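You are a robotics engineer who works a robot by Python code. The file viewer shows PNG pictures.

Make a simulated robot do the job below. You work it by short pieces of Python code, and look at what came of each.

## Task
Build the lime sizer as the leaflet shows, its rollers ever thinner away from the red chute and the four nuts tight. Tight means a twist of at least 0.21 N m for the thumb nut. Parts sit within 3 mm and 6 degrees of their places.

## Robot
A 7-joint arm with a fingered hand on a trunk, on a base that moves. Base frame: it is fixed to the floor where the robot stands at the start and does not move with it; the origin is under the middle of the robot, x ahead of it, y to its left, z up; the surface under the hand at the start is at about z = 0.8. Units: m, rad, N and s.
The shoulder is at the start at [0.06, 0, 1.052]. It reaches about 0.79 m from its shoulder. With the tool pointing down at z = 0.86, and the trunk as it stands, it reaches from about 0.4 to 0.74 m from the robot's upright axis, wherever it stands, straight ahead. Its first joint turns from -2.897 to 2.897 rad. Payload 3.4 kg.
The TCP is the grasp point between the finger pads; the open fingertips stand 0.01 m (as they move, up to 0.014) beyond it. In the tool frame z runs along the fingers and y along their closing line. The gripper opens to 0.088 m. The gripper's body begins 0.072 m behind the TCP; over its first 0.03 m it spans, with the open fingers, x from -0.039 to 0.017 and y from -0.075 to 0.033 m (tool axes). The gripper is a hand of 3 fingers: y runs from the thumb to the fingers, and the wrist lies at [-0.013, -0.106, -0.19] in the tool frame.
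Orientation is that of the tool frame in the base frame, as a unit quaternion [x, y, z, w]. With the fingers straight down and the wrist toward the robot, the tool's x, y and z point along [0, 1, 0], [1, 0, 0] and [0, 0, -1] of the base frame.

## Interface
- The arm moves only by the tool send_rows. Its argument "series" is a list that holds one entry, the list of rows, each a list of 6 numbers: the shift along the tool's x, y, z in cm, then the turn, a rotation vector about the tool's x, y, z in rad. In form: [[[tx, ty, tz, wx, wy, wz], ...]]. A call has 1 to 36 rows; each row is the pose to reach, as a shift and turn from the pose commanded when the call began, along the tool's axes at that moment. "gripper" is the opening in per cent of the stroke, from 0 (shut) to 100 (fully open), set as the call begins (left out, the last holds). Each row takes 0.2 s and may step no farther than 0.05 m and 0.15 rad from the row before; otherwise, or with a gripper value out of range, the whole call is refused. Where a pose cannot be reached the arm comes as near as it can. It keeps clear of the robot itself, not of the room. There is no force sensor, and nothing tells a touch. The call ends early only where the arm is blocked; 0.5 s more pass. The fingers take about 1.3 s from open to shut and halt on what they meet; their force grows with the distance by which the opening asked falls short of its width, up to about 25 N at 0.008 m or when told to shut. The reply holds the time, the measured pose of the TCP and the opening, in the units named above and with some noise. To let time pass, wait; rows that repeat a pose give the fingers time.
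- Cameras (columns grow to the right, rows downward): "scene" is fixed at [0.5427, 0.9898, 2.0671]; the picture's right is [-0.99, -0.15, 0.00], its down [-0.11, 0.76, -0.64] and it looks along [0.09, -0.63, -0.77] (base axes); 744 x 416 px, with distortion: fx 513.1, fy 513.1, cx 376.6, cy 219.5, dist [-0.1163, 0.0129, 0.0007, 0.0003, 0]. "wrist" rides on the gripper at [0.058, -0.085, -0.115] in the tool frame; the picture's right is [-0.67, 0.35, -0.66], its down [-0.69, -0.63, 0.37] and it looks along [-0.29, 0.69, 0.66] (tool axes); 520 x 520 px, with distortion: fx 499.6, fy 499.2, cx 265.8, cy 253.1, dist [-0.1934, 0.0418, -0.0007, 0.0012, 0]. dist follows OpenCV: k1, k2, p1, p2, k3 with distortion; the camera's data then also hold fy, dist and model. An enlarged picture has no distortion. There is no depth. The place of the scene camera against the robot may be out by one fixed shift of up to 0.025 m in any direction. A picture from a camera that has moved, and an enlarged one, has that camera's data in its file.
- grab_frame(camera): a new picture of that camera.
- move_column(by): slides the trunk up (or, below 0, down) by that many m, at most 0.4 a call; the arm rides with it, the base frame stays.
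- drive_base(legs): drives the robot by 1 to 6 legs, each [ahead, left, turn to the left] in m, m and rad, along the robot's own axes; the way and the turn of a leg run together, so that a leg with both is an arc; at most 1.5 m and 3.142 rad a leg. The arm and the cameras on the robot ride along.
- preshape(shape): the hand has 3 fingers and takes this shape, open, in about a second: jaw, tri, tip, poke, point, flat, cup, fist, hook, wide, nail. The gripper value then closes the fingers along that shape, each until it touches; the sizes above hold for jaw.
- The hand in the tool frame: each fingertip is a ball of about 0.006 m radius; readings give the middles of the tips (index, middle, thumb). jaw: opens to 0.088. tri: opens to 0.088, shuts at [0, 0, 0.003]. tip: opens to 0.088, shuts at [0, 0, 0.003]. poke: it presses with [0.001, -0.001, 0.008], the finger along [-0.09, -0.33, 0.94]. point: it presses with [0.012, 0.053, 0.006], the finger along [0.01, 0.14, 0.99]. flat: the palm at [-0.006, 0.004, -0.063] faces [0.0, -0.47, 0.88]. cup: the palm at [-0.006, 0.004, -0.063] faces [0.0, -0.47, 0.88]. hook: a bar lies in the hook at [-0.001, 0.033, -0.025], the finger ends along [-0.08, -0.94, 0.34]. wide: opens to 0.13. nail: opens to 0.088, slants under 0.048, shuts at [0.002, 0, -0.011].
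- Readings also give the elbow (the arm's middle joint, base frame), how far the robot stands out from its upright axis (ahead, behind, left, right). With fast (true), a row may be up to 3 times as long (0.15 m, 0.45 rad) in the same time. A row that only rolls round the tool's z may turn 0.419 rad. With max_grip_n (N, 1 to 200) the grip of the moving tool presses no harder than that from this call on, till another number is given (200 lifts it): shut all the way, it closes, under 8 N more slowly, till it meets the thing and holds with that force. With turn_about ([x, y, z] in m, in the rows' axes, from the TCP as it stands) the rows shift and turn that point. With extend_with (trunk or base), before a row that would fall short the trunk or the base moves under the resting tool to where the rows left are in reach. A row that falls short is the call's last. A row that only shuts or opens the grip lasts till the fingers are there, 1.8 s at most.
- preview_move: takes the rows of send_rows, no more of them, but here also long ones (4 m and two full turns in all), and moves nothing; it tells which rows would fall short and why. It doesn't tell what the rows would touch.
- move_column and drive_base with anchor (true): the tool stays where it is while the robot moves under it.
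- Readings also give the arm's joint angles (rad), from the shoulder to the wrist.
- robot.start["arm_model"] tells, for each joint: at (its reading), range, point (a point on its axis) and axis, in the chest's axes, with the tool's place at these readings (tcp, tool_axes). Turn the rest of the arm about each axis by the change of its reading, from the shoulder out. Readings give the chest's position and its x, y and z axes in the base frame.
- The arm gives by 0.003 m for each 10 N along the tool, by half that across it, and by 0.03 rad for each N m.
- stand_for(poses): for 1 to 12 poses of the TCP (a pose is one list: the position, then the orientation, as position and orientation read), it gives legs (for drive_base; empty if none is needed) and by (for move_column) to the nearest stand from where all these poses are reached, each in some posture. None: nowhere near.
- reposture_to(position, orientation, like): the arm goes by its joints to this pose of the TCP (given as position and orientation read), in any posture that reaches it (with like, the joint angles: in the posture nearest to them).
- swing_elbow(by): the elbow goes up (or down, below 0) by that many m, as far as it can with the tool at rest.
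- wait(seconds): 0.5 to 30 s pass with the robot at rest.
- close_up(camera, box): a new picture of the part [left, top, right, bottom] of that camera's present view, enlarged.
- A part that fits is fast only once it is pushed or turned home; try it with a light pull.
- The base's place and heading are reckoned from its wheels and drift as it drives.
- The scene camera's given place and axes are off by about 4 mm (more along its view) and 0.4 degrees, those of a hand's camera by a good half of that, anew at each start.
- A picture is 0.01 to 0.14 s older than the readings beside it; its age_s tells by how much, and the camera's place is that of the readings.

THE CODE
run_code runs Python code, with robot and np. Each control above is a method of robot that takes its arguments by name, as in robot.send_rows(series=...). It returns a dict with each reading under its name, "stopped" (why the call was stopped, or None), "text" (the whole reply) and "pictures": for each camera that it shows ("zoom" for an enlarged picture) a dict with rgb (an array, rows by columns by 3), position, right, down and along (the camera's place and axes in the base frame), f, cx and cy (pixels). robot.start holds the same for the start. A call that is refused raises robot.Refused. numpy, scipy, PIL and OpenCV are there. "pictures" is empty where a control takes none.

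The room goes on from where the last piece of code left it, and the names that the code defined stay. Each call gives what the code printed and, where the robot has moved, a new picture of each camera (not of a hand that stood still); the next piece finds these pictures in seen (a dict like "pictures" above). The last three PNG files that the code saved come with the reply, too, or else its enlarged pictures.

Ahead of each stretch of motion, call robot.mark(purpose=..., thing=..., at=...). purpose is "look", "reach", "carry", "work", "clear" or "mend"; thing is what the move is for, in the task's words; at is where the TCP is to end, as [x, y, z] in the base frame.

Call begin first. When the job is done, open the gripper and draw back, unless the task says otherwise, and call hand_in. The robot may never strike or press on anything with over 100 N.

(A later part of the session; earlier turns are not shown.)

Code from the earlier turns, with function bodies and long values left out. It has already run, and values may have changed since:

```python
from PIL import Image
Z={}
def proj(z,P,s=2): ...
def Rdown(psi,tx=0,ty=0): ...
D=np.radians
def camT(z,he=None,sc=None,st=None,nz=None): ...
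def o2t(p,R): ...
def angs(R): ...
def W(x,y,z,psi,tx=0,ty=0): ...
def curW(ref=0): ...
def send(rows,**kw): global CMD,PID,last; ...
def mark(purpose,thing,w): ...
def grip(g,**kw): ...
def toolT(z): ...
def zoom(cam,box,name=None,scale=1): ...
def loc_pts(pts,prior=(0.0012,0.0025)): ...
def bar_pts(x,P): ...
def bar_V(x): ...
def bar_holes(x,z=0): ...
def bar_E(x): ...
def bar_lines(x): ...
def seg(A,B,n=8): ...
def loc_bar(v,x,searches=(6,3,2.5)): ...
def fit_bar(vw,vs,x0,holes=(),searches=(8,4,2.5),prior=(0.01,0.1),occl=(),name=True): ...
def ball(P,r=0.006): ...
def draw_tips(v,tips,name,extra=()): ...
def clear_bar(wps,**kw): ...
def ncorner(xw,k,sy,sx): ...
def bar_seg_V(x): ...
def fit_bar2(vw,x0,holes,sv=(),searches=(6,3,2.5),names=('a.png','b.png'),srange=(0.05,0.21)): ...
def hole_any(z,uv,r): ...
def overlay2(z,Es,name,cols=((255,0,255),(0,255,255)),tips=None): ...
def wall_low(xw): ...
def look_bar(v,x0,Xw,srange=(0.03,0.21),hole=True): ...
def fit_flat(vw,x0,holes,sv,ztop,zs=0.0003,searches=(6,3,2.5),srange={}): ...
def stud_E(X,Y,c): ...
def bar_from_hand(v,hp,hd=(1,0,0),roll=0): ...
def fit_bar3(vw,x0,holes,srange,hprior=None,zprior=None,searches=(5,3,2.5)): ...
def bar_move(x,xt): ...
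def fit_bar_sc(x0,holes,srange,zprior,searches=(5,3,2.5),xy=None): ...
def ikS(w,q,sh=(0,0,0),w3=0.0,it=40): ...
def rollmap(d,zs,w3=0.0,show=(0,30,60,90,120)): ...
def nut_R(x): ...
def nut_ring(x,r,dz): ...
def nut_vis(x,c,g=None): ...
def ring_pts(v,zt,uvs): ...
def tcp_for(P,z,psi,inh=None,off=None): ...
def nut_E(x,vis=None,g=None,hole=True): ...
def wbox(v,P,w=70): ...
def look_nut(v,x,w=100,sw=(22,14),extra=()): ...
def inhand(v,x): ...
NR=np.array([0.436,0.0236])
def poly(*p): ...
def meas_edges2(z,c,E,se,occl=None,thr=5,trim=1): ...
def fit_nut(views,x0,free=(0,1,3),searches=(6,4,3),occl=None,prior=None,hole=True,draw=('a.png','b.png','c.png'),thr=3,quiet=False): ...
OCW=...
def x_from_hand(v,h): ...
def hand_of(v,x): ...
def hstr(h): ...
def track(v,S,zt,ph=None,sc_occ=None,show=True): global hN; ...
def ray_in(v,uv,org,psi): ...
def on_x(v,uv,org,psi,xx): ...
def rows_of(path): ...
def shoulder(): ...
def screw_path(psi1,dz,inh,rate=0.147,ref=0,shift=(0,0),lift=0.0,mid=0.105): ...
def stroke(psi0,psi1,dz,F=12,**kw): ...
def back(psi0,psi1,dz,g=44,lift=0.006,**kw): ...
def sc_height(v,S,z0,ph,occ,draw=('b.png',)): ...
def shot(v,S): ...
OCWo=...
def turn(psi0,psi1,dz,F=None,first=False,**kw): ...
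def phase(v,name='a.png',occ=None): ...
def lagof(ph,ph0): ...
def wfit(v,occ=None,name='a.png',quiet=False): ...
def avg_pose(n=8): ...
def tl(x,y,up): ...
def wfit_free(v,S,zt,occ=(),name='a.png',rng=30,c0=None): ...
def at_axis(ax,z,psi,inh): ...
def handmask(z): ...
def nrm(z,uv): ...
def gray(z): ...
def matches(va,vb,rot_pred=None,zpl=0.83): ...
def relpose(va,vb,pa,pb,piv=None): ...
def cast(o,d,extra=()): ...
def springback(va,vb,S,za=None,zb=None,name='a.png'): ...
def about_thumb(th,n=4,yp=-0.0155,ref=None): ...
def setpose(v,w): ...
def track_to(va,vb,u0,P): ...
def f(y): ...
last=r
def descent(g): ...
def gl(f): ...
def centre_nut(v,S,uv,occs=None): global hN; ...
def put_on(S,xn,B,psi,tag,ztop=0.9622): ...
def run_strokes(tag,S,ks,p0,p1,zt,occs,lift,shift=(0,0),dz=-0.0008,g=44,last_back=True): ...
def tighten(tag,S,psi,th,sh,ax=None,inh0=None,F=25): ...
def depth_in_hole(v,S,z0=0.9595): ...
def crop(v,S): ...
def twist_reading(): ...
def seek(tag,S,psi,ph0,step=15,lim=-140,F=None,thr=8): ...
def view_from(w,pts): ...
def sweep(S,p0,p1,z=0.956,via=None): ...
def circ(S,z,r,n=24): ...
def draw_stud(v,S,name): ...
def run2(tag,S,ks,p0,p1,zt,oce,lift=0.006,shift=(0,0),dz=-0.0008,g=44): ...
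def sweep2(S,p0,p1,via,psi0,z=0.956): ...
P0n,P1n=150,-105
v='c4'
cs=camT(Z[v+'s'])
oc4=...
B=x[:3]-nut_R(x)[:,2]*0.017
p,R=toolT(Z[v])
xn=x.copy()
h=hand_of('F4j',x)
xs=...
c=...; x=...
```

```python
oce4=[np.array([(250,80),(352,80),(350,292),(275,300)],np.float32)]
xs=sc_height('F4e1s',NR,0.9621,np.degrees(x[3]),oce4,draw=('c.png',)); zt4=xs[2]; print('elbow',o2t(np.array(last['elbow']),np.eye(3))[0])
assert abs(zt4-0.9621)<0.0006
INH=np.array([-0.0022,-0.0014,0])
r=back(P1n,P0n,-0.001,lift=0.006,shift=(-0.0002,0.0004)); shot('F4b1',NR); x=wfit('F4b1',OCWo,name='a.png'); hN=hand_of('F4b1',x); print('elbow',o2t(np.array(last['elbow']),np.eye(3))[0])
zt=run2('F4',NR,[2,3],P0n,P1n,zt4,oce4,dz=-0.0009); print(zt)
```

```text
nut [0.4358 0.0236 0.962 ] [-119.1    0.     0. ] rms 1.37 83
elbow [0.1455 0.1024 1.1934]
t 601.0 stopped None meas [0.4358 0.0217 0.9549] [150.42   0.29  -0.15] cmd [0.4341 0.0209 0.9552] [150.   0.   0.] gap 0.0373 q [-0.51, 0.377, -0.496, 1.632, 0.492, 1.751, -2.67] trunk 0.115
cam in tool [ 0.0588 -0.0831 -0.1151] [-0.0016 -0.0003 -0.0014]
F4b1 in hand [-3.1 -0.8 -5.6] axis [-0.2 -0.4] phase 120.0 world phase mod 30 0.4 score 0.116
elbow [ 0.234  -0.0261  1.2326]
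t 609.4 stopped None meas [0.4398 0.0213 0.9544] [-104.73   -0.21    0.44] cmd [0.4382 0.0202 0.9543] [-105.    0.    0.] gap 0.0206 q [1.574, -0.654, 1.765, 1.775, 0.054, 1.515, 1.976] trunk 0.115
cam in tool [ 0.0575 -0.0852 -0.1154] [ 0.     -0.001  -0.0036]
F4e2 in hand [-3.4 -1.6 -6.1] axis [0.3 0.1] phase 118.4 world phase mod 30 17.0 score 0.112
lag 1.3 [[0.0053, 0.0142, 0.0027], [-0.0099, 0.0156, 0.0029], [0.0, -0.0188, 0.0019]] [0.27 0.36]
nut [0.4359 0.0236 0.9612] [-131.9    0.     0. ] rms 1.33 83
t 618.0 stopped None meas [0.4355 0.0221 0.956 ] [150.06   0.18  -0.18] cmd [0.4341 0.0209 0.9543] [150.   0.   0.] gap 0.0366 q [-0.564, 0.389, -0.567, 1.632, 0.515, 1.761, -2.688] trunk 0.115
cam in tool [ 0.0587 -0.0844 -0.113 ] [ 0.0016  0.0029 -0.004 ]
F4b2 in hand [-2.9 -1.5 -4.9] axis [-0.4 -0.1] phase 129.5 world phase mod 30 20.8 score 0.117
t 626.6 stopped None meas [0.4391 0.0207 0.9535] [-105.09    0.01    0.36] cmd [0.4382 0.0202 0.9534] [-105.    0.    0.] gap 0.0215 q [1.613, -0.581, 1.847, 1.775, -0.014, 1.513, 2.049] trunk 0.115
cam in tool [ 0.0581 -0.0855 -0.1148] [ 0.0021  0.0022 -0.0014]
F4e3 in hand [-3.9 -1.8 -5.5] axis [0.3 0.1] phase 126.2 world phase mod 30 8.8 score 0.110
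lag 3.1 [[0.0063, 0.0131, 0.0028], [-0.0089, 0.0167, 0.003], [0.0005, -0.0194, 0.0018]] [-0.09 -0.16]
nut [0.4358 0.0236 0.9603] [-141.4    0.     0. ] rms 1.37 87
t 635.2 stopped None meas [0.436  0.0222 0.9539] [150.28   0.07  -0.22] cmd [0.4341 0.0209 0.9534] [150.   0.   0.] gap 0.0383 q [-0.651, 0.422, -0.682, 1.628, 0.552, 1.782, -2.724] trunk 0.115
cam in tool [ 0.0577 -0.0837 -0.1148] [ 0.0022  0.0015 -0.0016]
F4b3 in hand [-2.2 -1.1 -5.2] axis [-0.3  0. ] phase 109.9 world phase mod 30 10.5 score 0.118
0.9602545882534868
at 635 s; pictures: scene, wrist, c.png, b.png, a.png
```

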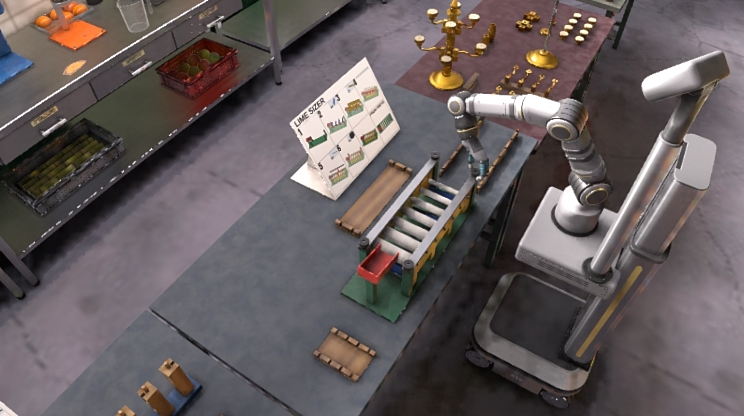

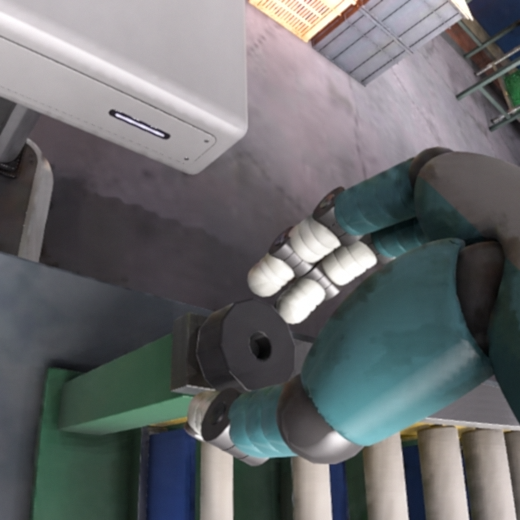

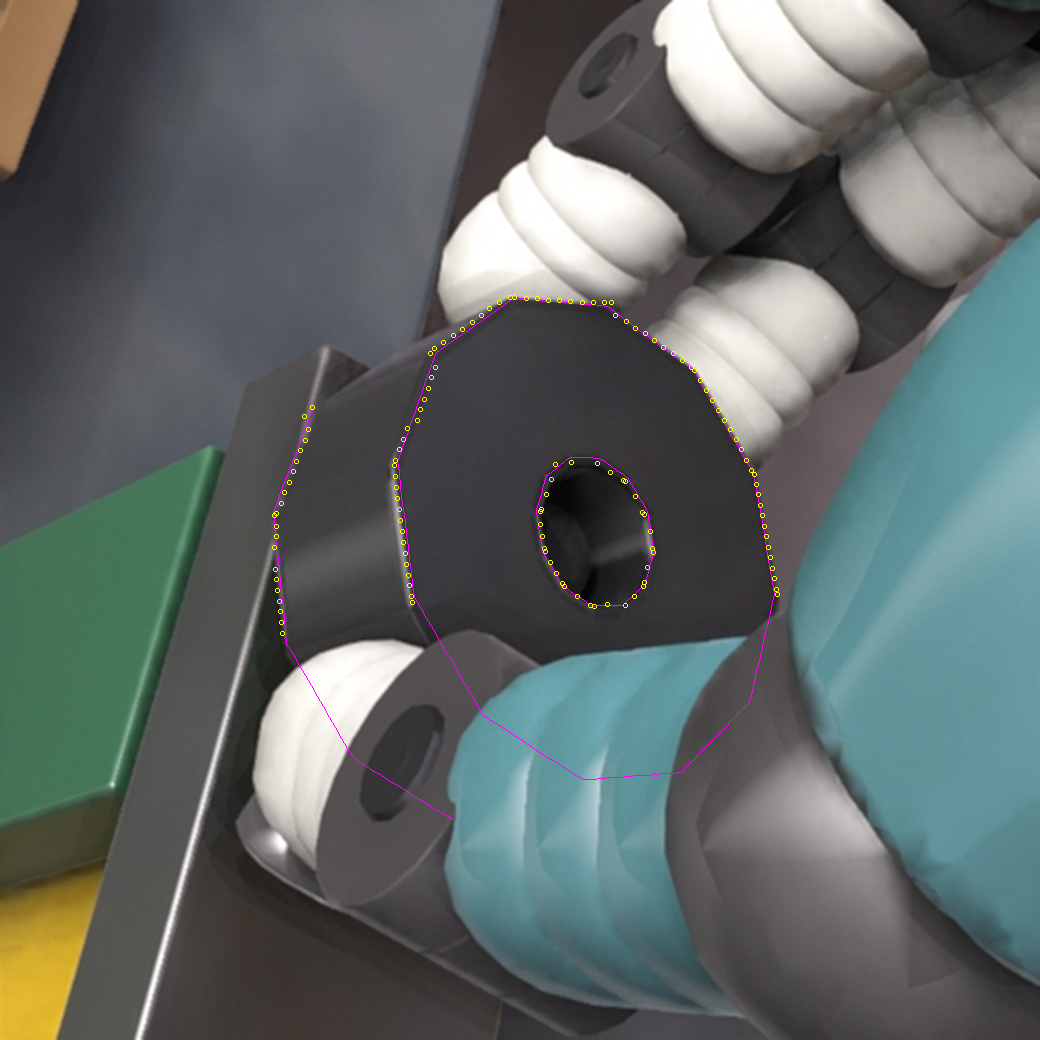

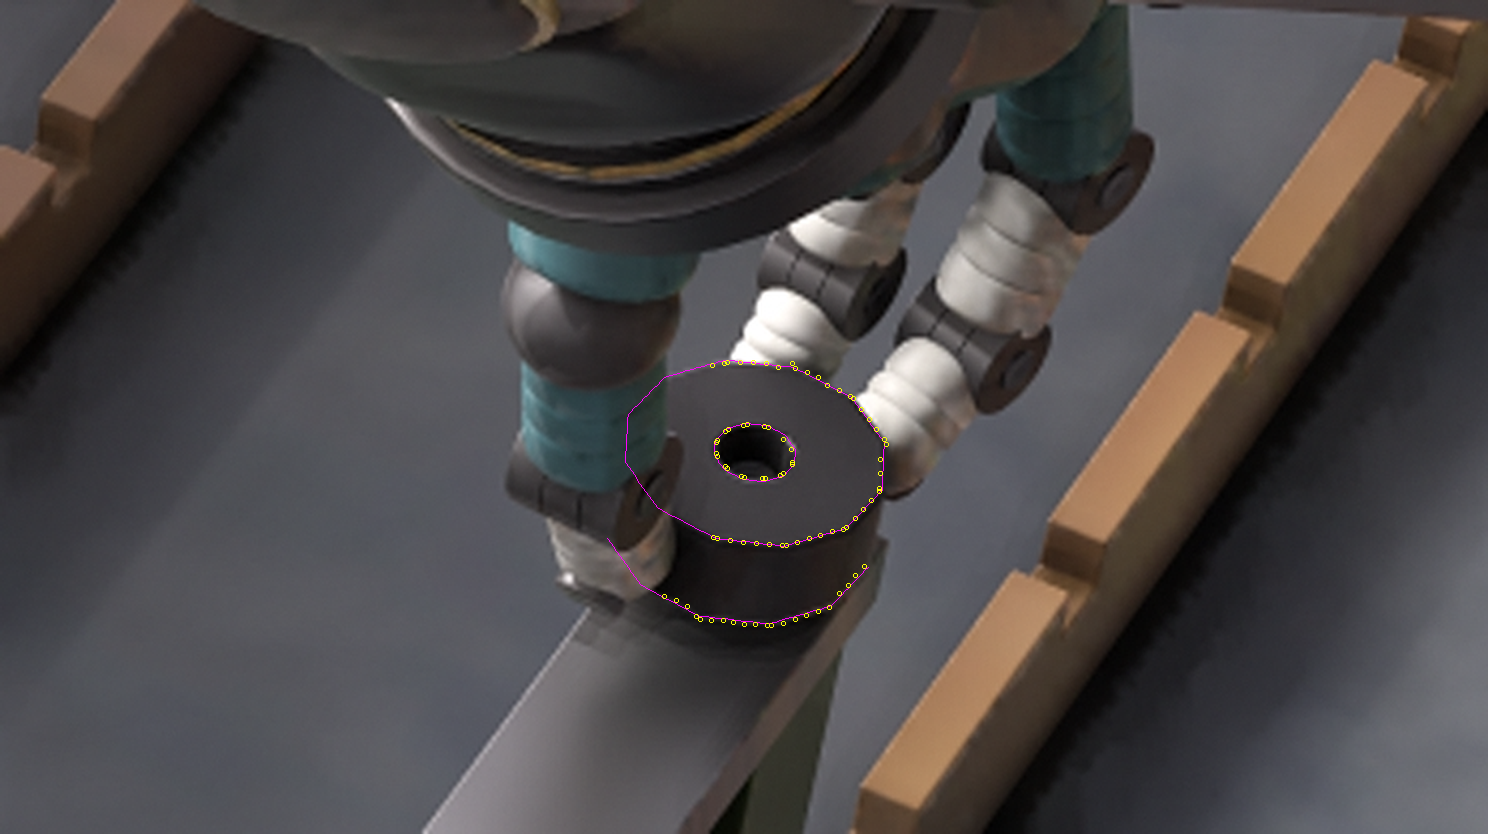

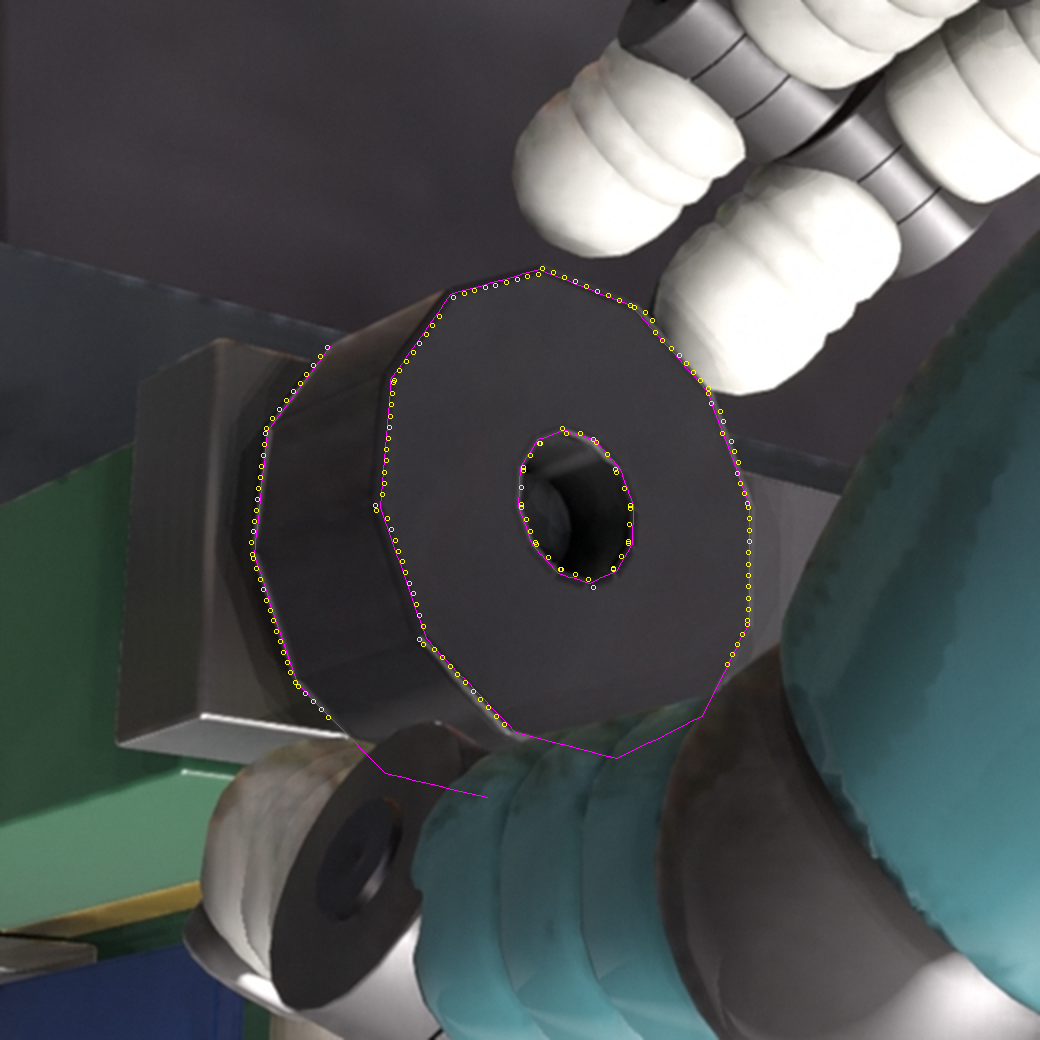

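```python
x=wfit('F4b3',OCWo,quiet=True); wp=np.degrees(x[3])
stroke(P0n,P1n,-0.0008); shot('F4e4',NR); x=wfit('F4e4',name='c.png'); h=hand_of('F4e4',x)
lag=(np.degrees(x[3])-(wp+P1n-P0n)+12)%30-12; print('lag %.1f'%lag,last['fingertips'],twist_reading())
xs=sc_height('F4e4s',NR,0.9594,np.degrees(x[3]),oce4); depth_in_hole('F4e4s',NR)
if np.linalg.norm(h[0][:2]-INH[:2])<0.0034 and lag<10:
    wp=np.degrees(x[3])+2; P5=round(float(70+((wp+15+4)-70)%30)); print('regrip at',P5)
    r=back(P1n,P5,0.0,lift=0.006); shot('F4b4',NR); x=wfit('F4b4',OCWo,name='a.png'); wp=np.degrees(x[3])
```

```text
t 643.8 stopped None meas [0.4392 0.0208 0.9535] [-104.87   -0.03    0.25] cmd [0.4382 0.0202 0.9526] [-105.    0.    0.] gap 0.0207 q [0.37, 0.428, 1.068, 1.775, -0.695, 1.763, 2.697] trunk 0.115
cam in tool [ 0.0579 -0.0855 -0.114 ] [ 0.0036  0.0013 -0.0013]
F4e4 in hand [-3.2 -1.4 -5.5] axis [0.2 0.2] phase 104.2 world phase mod 30 1.1 score 0.111
lag 5.6 [[0.0044, 0.0152, 0.0031], [-0.0087, 0.0173, 0.0027], [-0.0002, -0.0203, 0.003]] [0.13 0.16]
nut [0.4358 0.0236 0.9594] [-118.9    0.     0. ] rms 1.39 79
F4e4s rim 0.95930 stud 0.95577  diff 3.53 mm
regrip at 82
t 650.8 stopped None meas [0.4353 0.0256 0.9527] [82.27 -0.32 -0.26] cmd [0.4345 0.0238 0.9526] [82.  0.  0.] gap 0.0374 q [-0.827, -0.037, -0.869, 2.1, 0.709, 1.1, -1.806] trunk 0.115
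cam in tool [ 0.0581 -0.0855 -0.1156] [ 0.0009 -0.0003 -0.0019]
F4b4 in hand [-2.1 -1.9 -5.9] axis [-0.3  0.3] phase 116.1 world phase mod 30 26.3 score 0.118
at 651 s; pictures: scene, wrist, c.png, b.png, a.png
```

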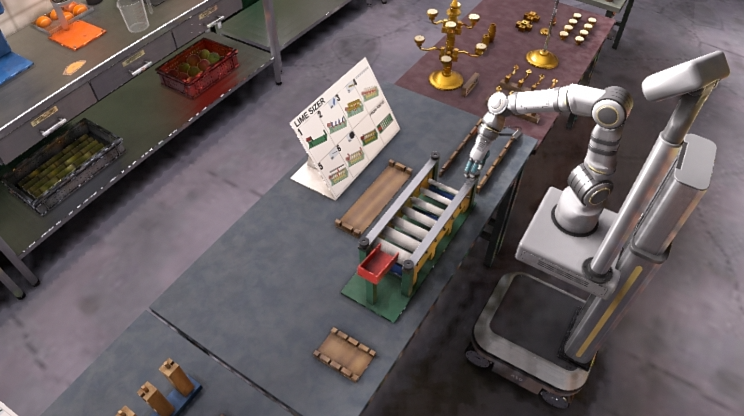

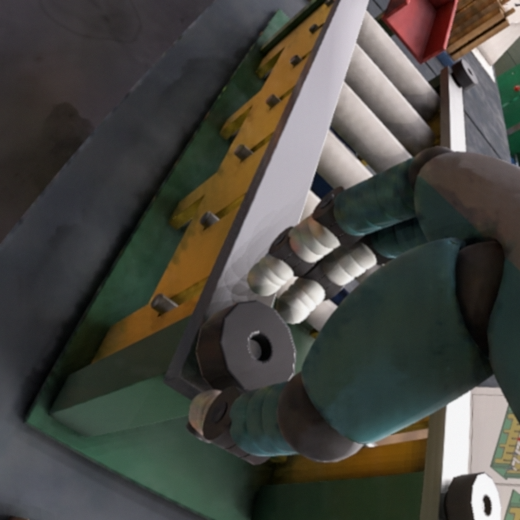

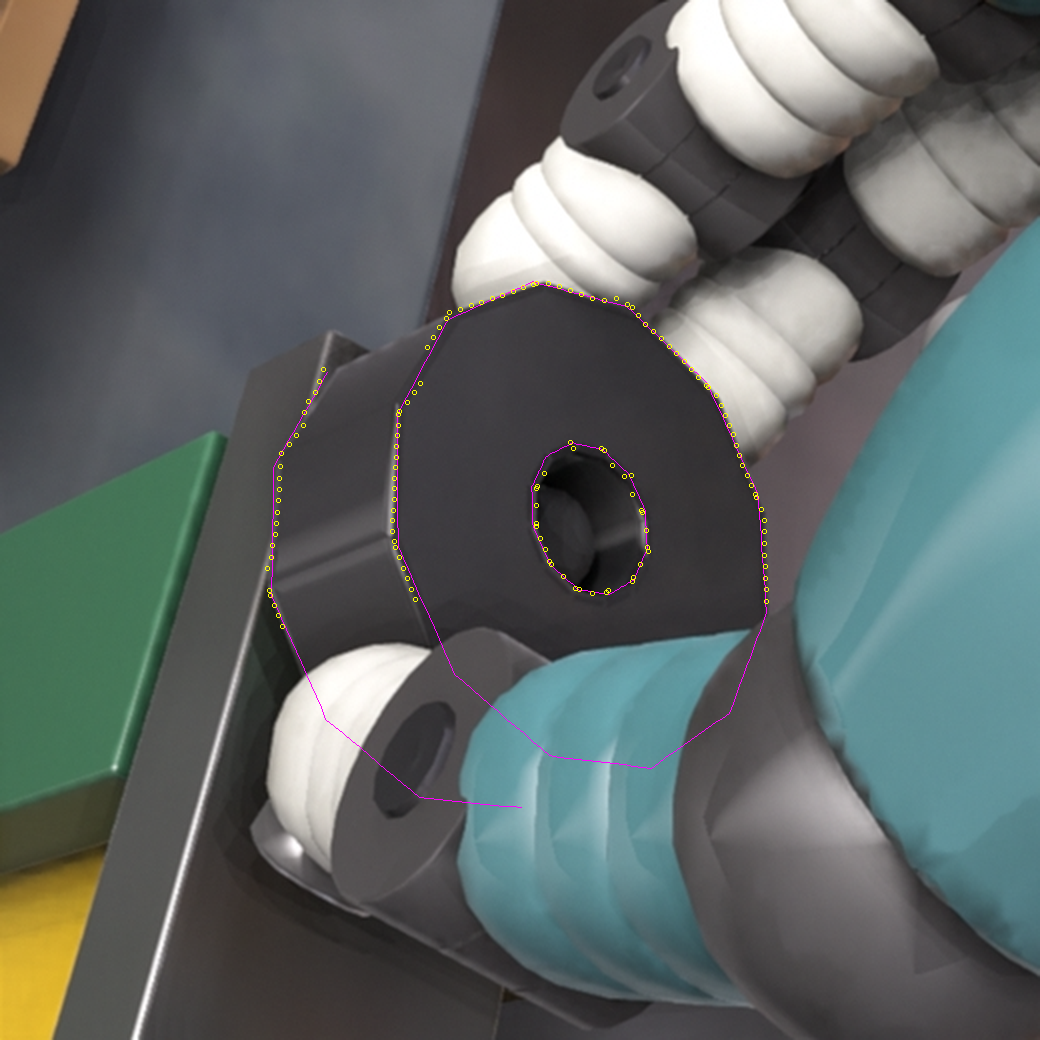

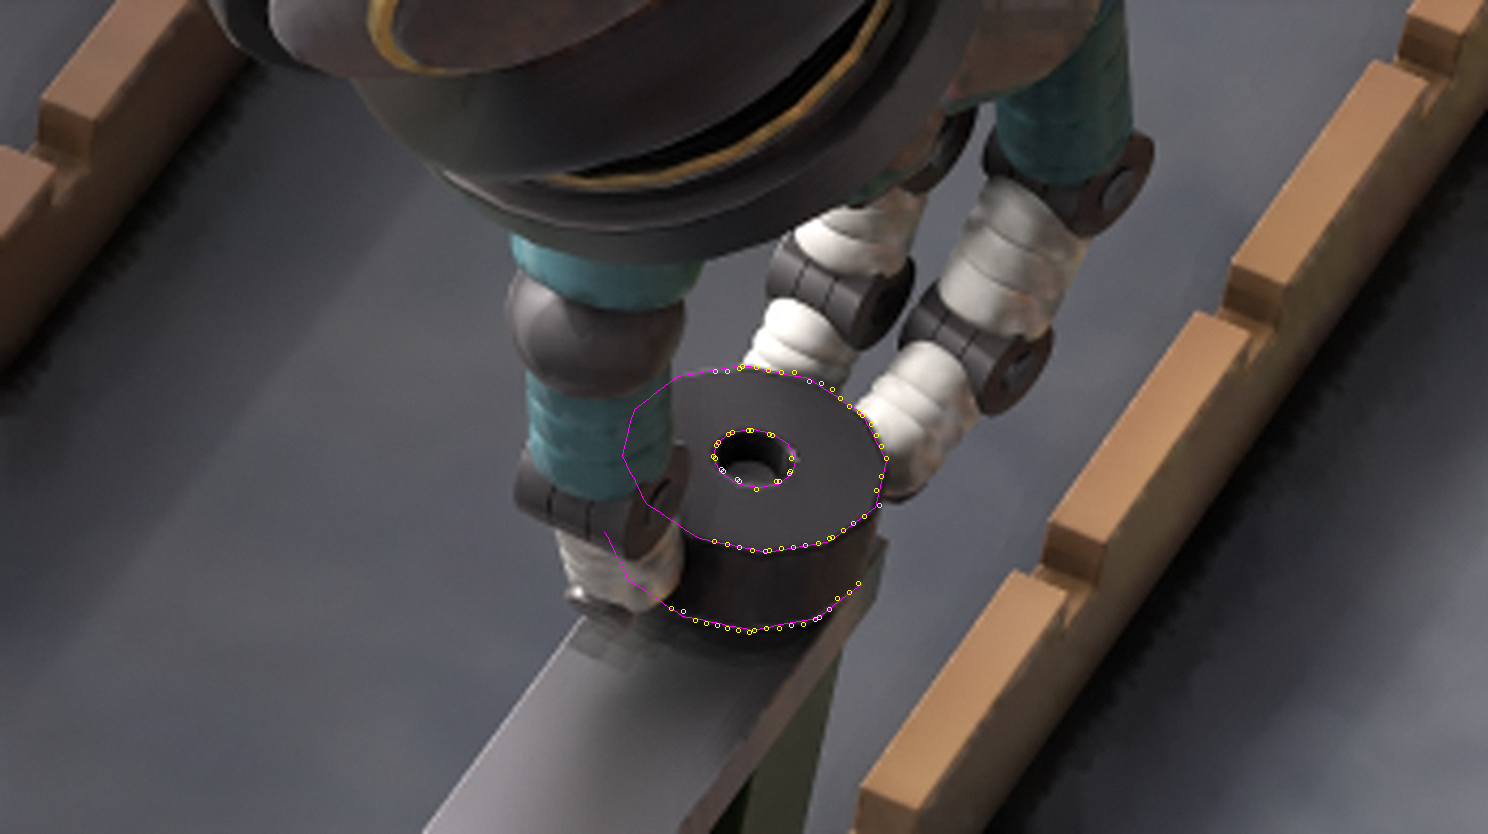

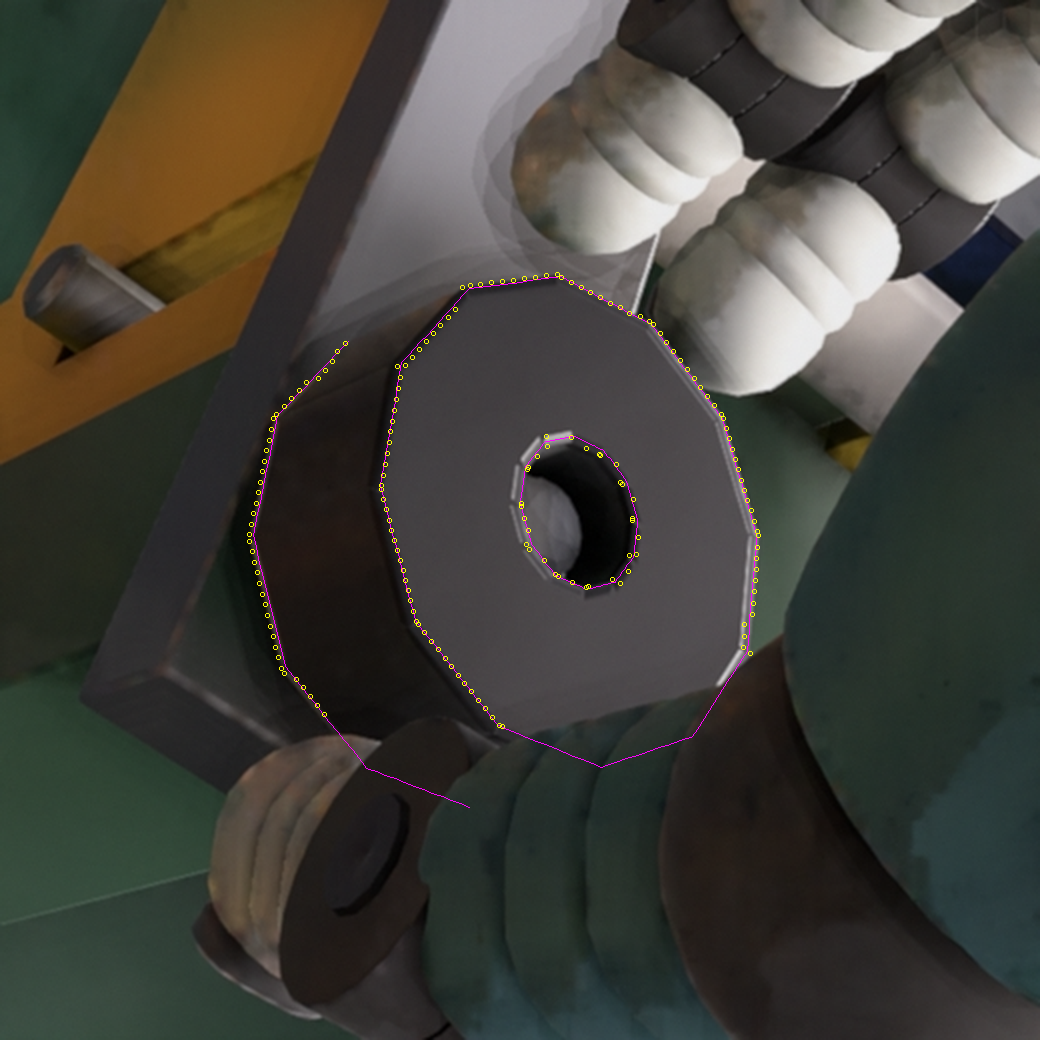

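```python
mark('work','near right thumb nut',curW(D(P5)))
r=turn(P5,P5-60,-0.0001,F=14,first=True); psi=P5-60
shot('F4e5',NR); ph0,x=phase('F4e5',name='a.png'); wl=(np.degrees(x[3])-(wp-60)+10)%30-10; print('world lag',wl,twist_reading())
if wl<6:
    psi,lag=seek('F4',NR,psi,ph0,step=15,lim=-85,F=18,thr=7); print(psi,lag)
```

```text
t 654.8 stopped None meas [0.4354 0.0252 0.9533] [22.5  -0.   -0.16] cmd [0.4369 0.0247 0.9525] [22.  0.  0.] gap 0.0198 q [-0.344, -0.36, -0.147, 2.416, 0.136, 0.449, -0.29] trunk 0.115
[[0.0055, 0.0149, 0.0041], [-0.0091, 0.0157, 0.0026], [0.0003, -0.0194, 0.0027]]
cam in tool [ 0.058  -0.0841 -0.1132] [ 0.0026  0.0014 -0.0015]
F4e5 in hand [-3.  -1.1 -5.1] axis [-0.2  0.1] phase 112.4 world phase mod 30 0.2 score 0.118
world lag 3.8777975272135947 [0.5  0.47]
t 656.0 stopped None meas [0.4386 0.0256 0.9521] [ 7.12 -0.28 -0.2 ] cmd [0.4376 0.0245 0.9525] [7. 0. 0.] gap 0.0192 q [-0.073, -0.379, 0.192, 2.428, -0.075, 0.445, 0.225] trunk 0.115
cam in tool [ 0.0598 -0.0868 -0.115 ] [ 0.001   0.     -0.0001]
F4k0 in hand [-2.4 -1.2 -5.3] axis [-0.2  0.3] phase 116.2 world phase mod 30 11.0 score 0.117
psi 7 lag -3.7 [[0.0055, 0.0149, 0.0041], [-0.0102, 0.0162, 0.003], [0.0015, -0.0192, 0.0029]] wind-up [0.12 0.06]
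t 657.0 stopped None meas [0.4389 0.0253 0.9538] [-7.77 -0.21  0.15] cmd [0.4382 0.0241 0.9525] [-8.  0.  0.] gap 0.0192 q [0.155, -0.389, 0.485, 2.402, -0.232, 0.518, 0.672] trunk 0.115
cam in tool [ 0.0584 -0.0872 -0.1129] [ 0.002  -0.0007 -0.0012]
F4k1 in hand [-2.7 -1.1 -5.5] axis [0.2 0.2] phase 112.9 world phase mod 30 29.5 score 0.117
psi -8 lag -0.5 [[0.0055, 0.0149, 0.0041], [-0.0102, 0.0162, 0.003], [-0.0002, -0.0188, 0.0033]] wind-up [0.23 0.35]
t 658.0 stopped None meas [0.4396 0.0252 0.9537] [-22.91  -0.44   0.2 ] cmd [0.4386 0.0236 0.9525] [-23.   0.   0.] gap 0.0192 q [0.346, -0.382, 0.738, 2.347, -0.351, 0.649, 1.068] trunk 0.115
cam in tool [ 0.0593 -0.0868 -0.1135] [ 0.0017  0.0014 -0.0026]
F4k2 in hand [-2.9 -1.1 -5.4] axis [0.1 0.5] phase 110.4 world phase mod 30 16.9 score 0.117
psi -23 lag 2.1 [[0.0057, 0.0146, 0.0033], [-0.0102, 0.0162, 0.003], [-0.0002, -0.0188, 0.0033]] wind-up [0.09 0.07]
t 659.0 stopped None meas [0.4395 0.0255 0.9525] [-37.45  -0.47   0.  ] cmd [0.4389 0.023  0.9525] [-38.   0.   0.] gap 0.0189 q [0.501, -0.325, 0.948, 2.258, -0.438, 0.829, 1.393] trunk 0.115
cam in tool [ 0.0592 -0.0853 -0.1152] [-0.0012 -0.0007  0.0007]
F4k3 in hand [-3.5 -1.5 -5.5] axis [0.  0.4] phase 105.9 world phase mod 30 6.6 score 0.115
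psi -38 lag 6.5 [[0.0068, 0.0147, 0.0026], [-0.0102, 0.0162, 0.003], [-0.0022, -0.0185, 0.0012]] wind-up [0.55 0.37]
t 659.9 stopped None meas [0.4398 0.0239 0.9522] [-52.57  -0.28   0.43] cmd [0.4391 0.0223 0.9525] [-53.   0.   0.] gap 0.0189 q [0.649, -0.22, 1.15, 2.164, -0.522, 1.031, 1.702] trunk 0.115
cam in tool [ 0.0593 -0.0864 -0.1149] [ 0.0006  0.0008 -0.003 ]
F4k4 in hand [-3.1 -1.8 -6. ] axis [0.3 0.3] phase 133.0 world phase mod 30 24.5 score 0.115
psi -53 lag 9.4 [[0.0068, 0.0147, 0.0026], [-0.0085, 0.0161, 0.0028], [-0.0022, -0.0185, 0.0012]] wind-up [0.43 0.45]
-53 9.402260472158446
at 660 s; pictures: scene, wrist, a.png
```

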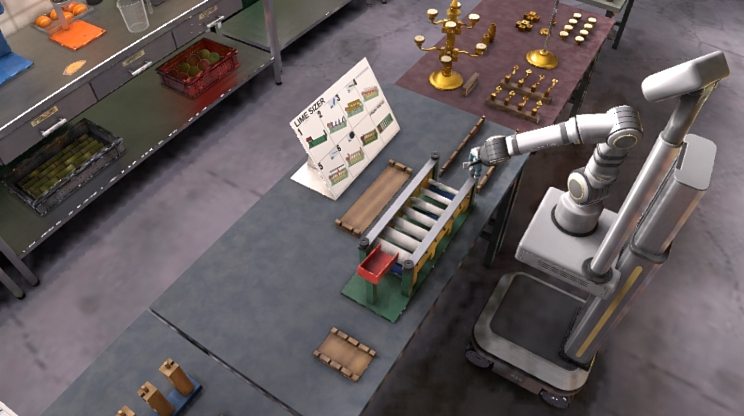

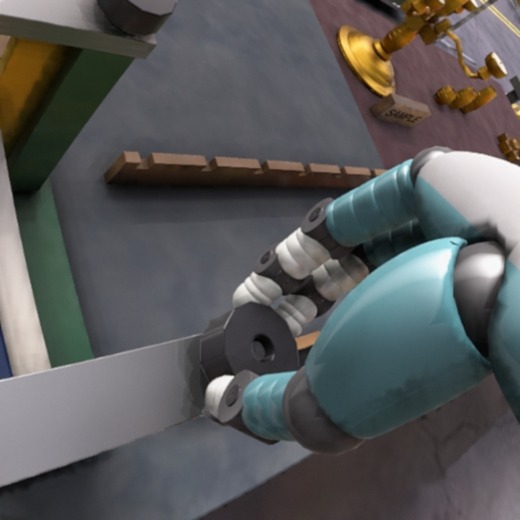

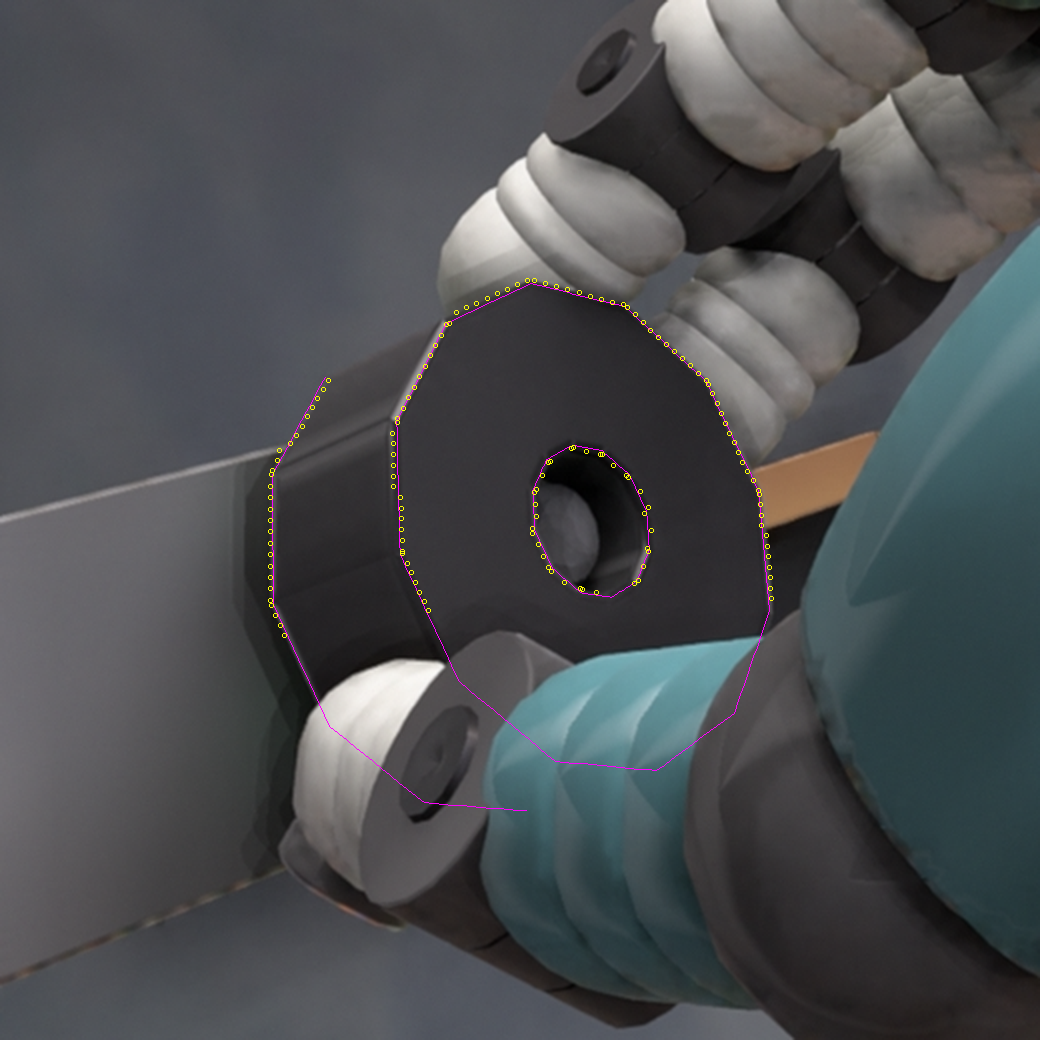

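```python
psi,inhT,h=tighten('T4a',NR,psi,14,0.0048,inh0=INH.copy()); print(psi,inhT,twist_reading())
```

```text
t 661.5 stopped None meas [0.4392 0.0237 0.9516] [-66.12  -0.45   0.46] cmd [0.4346 0.0198 0.9525] [-67.   0.   0.] gap 0.0173 q [0.759, 0.005, 1.353, 2.072, -0.679, 1.279, 2.039] trunk 0.115
[[0.0023, 0.015, 0.0032], [-0.0112, 0.0154, 0.0036], [0.0006, -0.0185, 0.0033]]
cam in tool [ 0.0582 -0.0854 -0.1161] [ 0.0018 -0.0022 -0.0046]
T4a in hand [-3.1 -1.9 -5.4] axis [0.4 0.4] phase 109.9 world phase mod 30 4.3 score 0.114
give about 5.7 mm
-67 [ 0.0026 -0.0014  0.    ] [0.88 1.02]
at 661 s; pictures: scene, wrist, a.png
```

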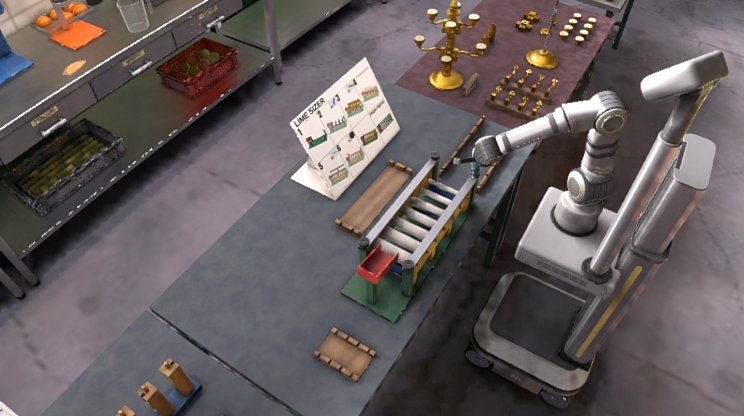

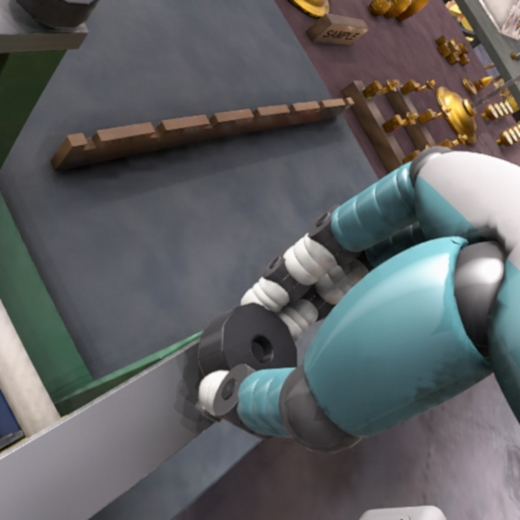

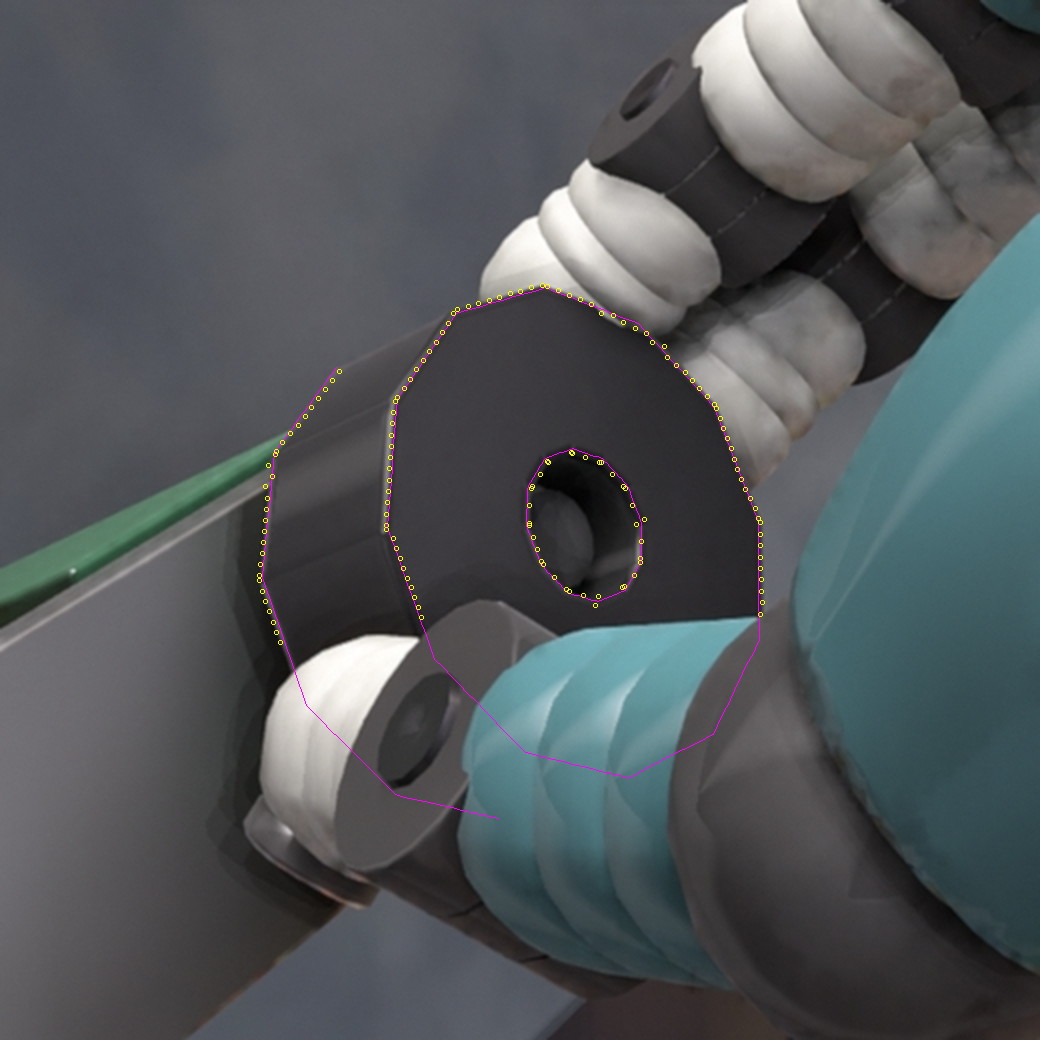

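```python
psi,inhT,h=tighten('T4b',NR,psi,7,0.0,inh0=inhT,F=None); print(psi,inhT,twist_reading())
```

```text
t 662.7 stopped None meas [0.4397 0.0235 0.9515] [-73.12   0.03   0.46] cmd [0.4343 0.0201 0.9525] [-74.   0.   0.] gap 0.017 q [0.67, 0.162, 1.321, 2.018, -0.759, 1.426, 2.215] trunk 0.115
[[0.004, 0.0144, 0.0035], [-0.0112, 0.0154, 0.0036], [-0.0015, -0.0181, 0.0025]]
cam in tool [ 0.0587 -0.0841 -0.1152] [ 0.0006 -0.0007 -0.0006]
T4b in hand [-3.6 -1.9 -5.5] axis [ 0.5 -0.1] phase 136.4 world phase mod 30 0.6 score 0.116
give about 6.2 mm
-74 [ 0.0026 -0.0014  0.    ] [0.88 0.81]
at 663 s; pictures: scene, wrist, a.png
```

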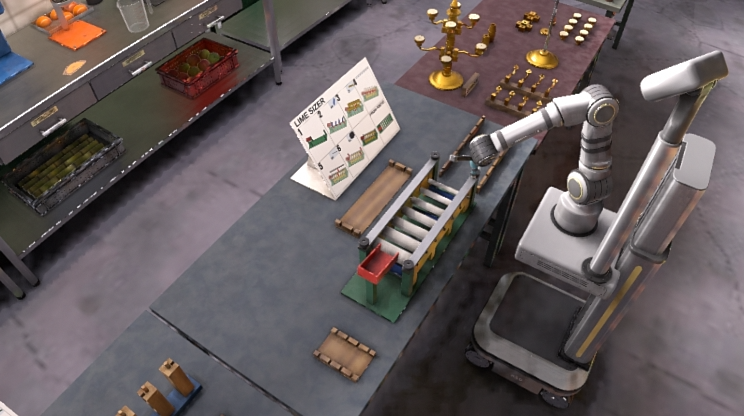

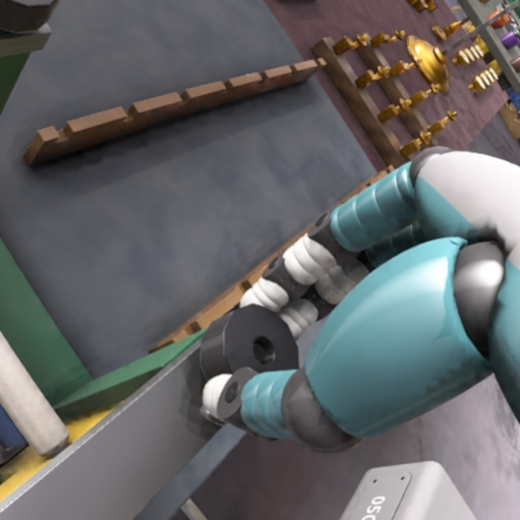

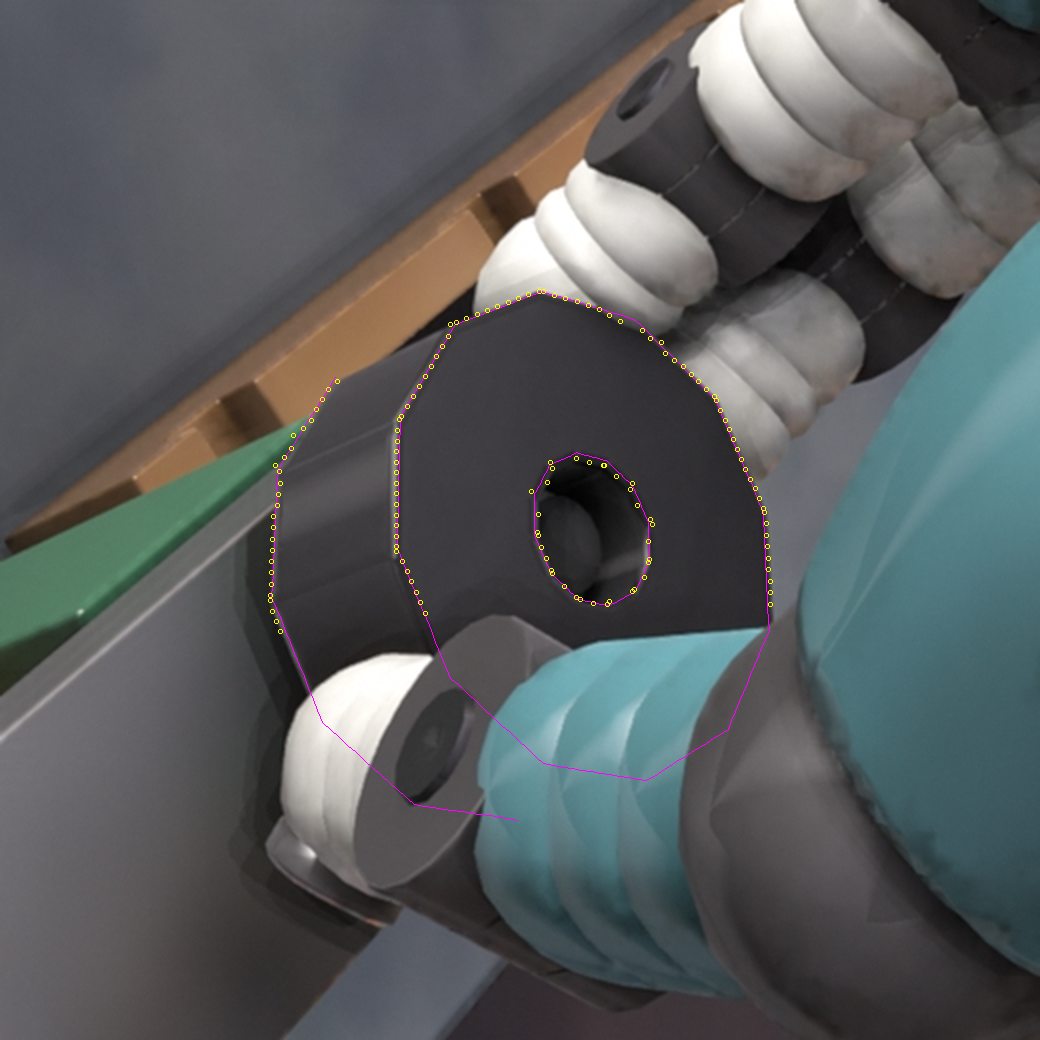

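```python
c=curW(D(psi)); mark('clear','near right thumb nut',c)
r=grip(54); shot('T4r',NR); Z['T4rf']=zoom('wrist',[0,0,520,520]); print(twist_reading())
T=springback('T4rf','T4bf',NR,'T4r','T4b')
x=wfit_free('T4r',NR,0.9591,name='b.png'); print(hstr(hand_of('T4r',x))); depth_in_hole('T4rs',NR)
```

```text
t 664.1 stopped None meas [0.4347 0.0212 0.9523] [-73.69  -0.1    0.24] cmd [0.4343 0.0201 0.9525] [-74.   0.   0.] gap 0.0467 q [0.665, 0.159, 1.316, 2.023, -0.75, 1.435, 2.218] trunk 0.115
cam in tool [ 0.0593 -0.0845 -0.1145] [-0.0003  0.0013 -0.0037]
[0.31 0.22]
shift (tool, mm) [ 6.14 -0.9  -0.85] turn (deg) [ 0.376 -0.373  0.443] sd 0.006 n [162, 3] inl 0.79 F [37.6 17.3  2.9] torque on nut 0.400 N m
T4r [0.4374 0.0236 0.959 ] world phase mod 30 0.9 score 0.079
in hand [ 2.7 -3.3 -7. ] axis [0.  0.1] phase 15.5
T4rs rim 0.95917 stud 0.95575  diff 3.43 mm
at 664 s; pictures: scene, wrist, a.png, b.png
```

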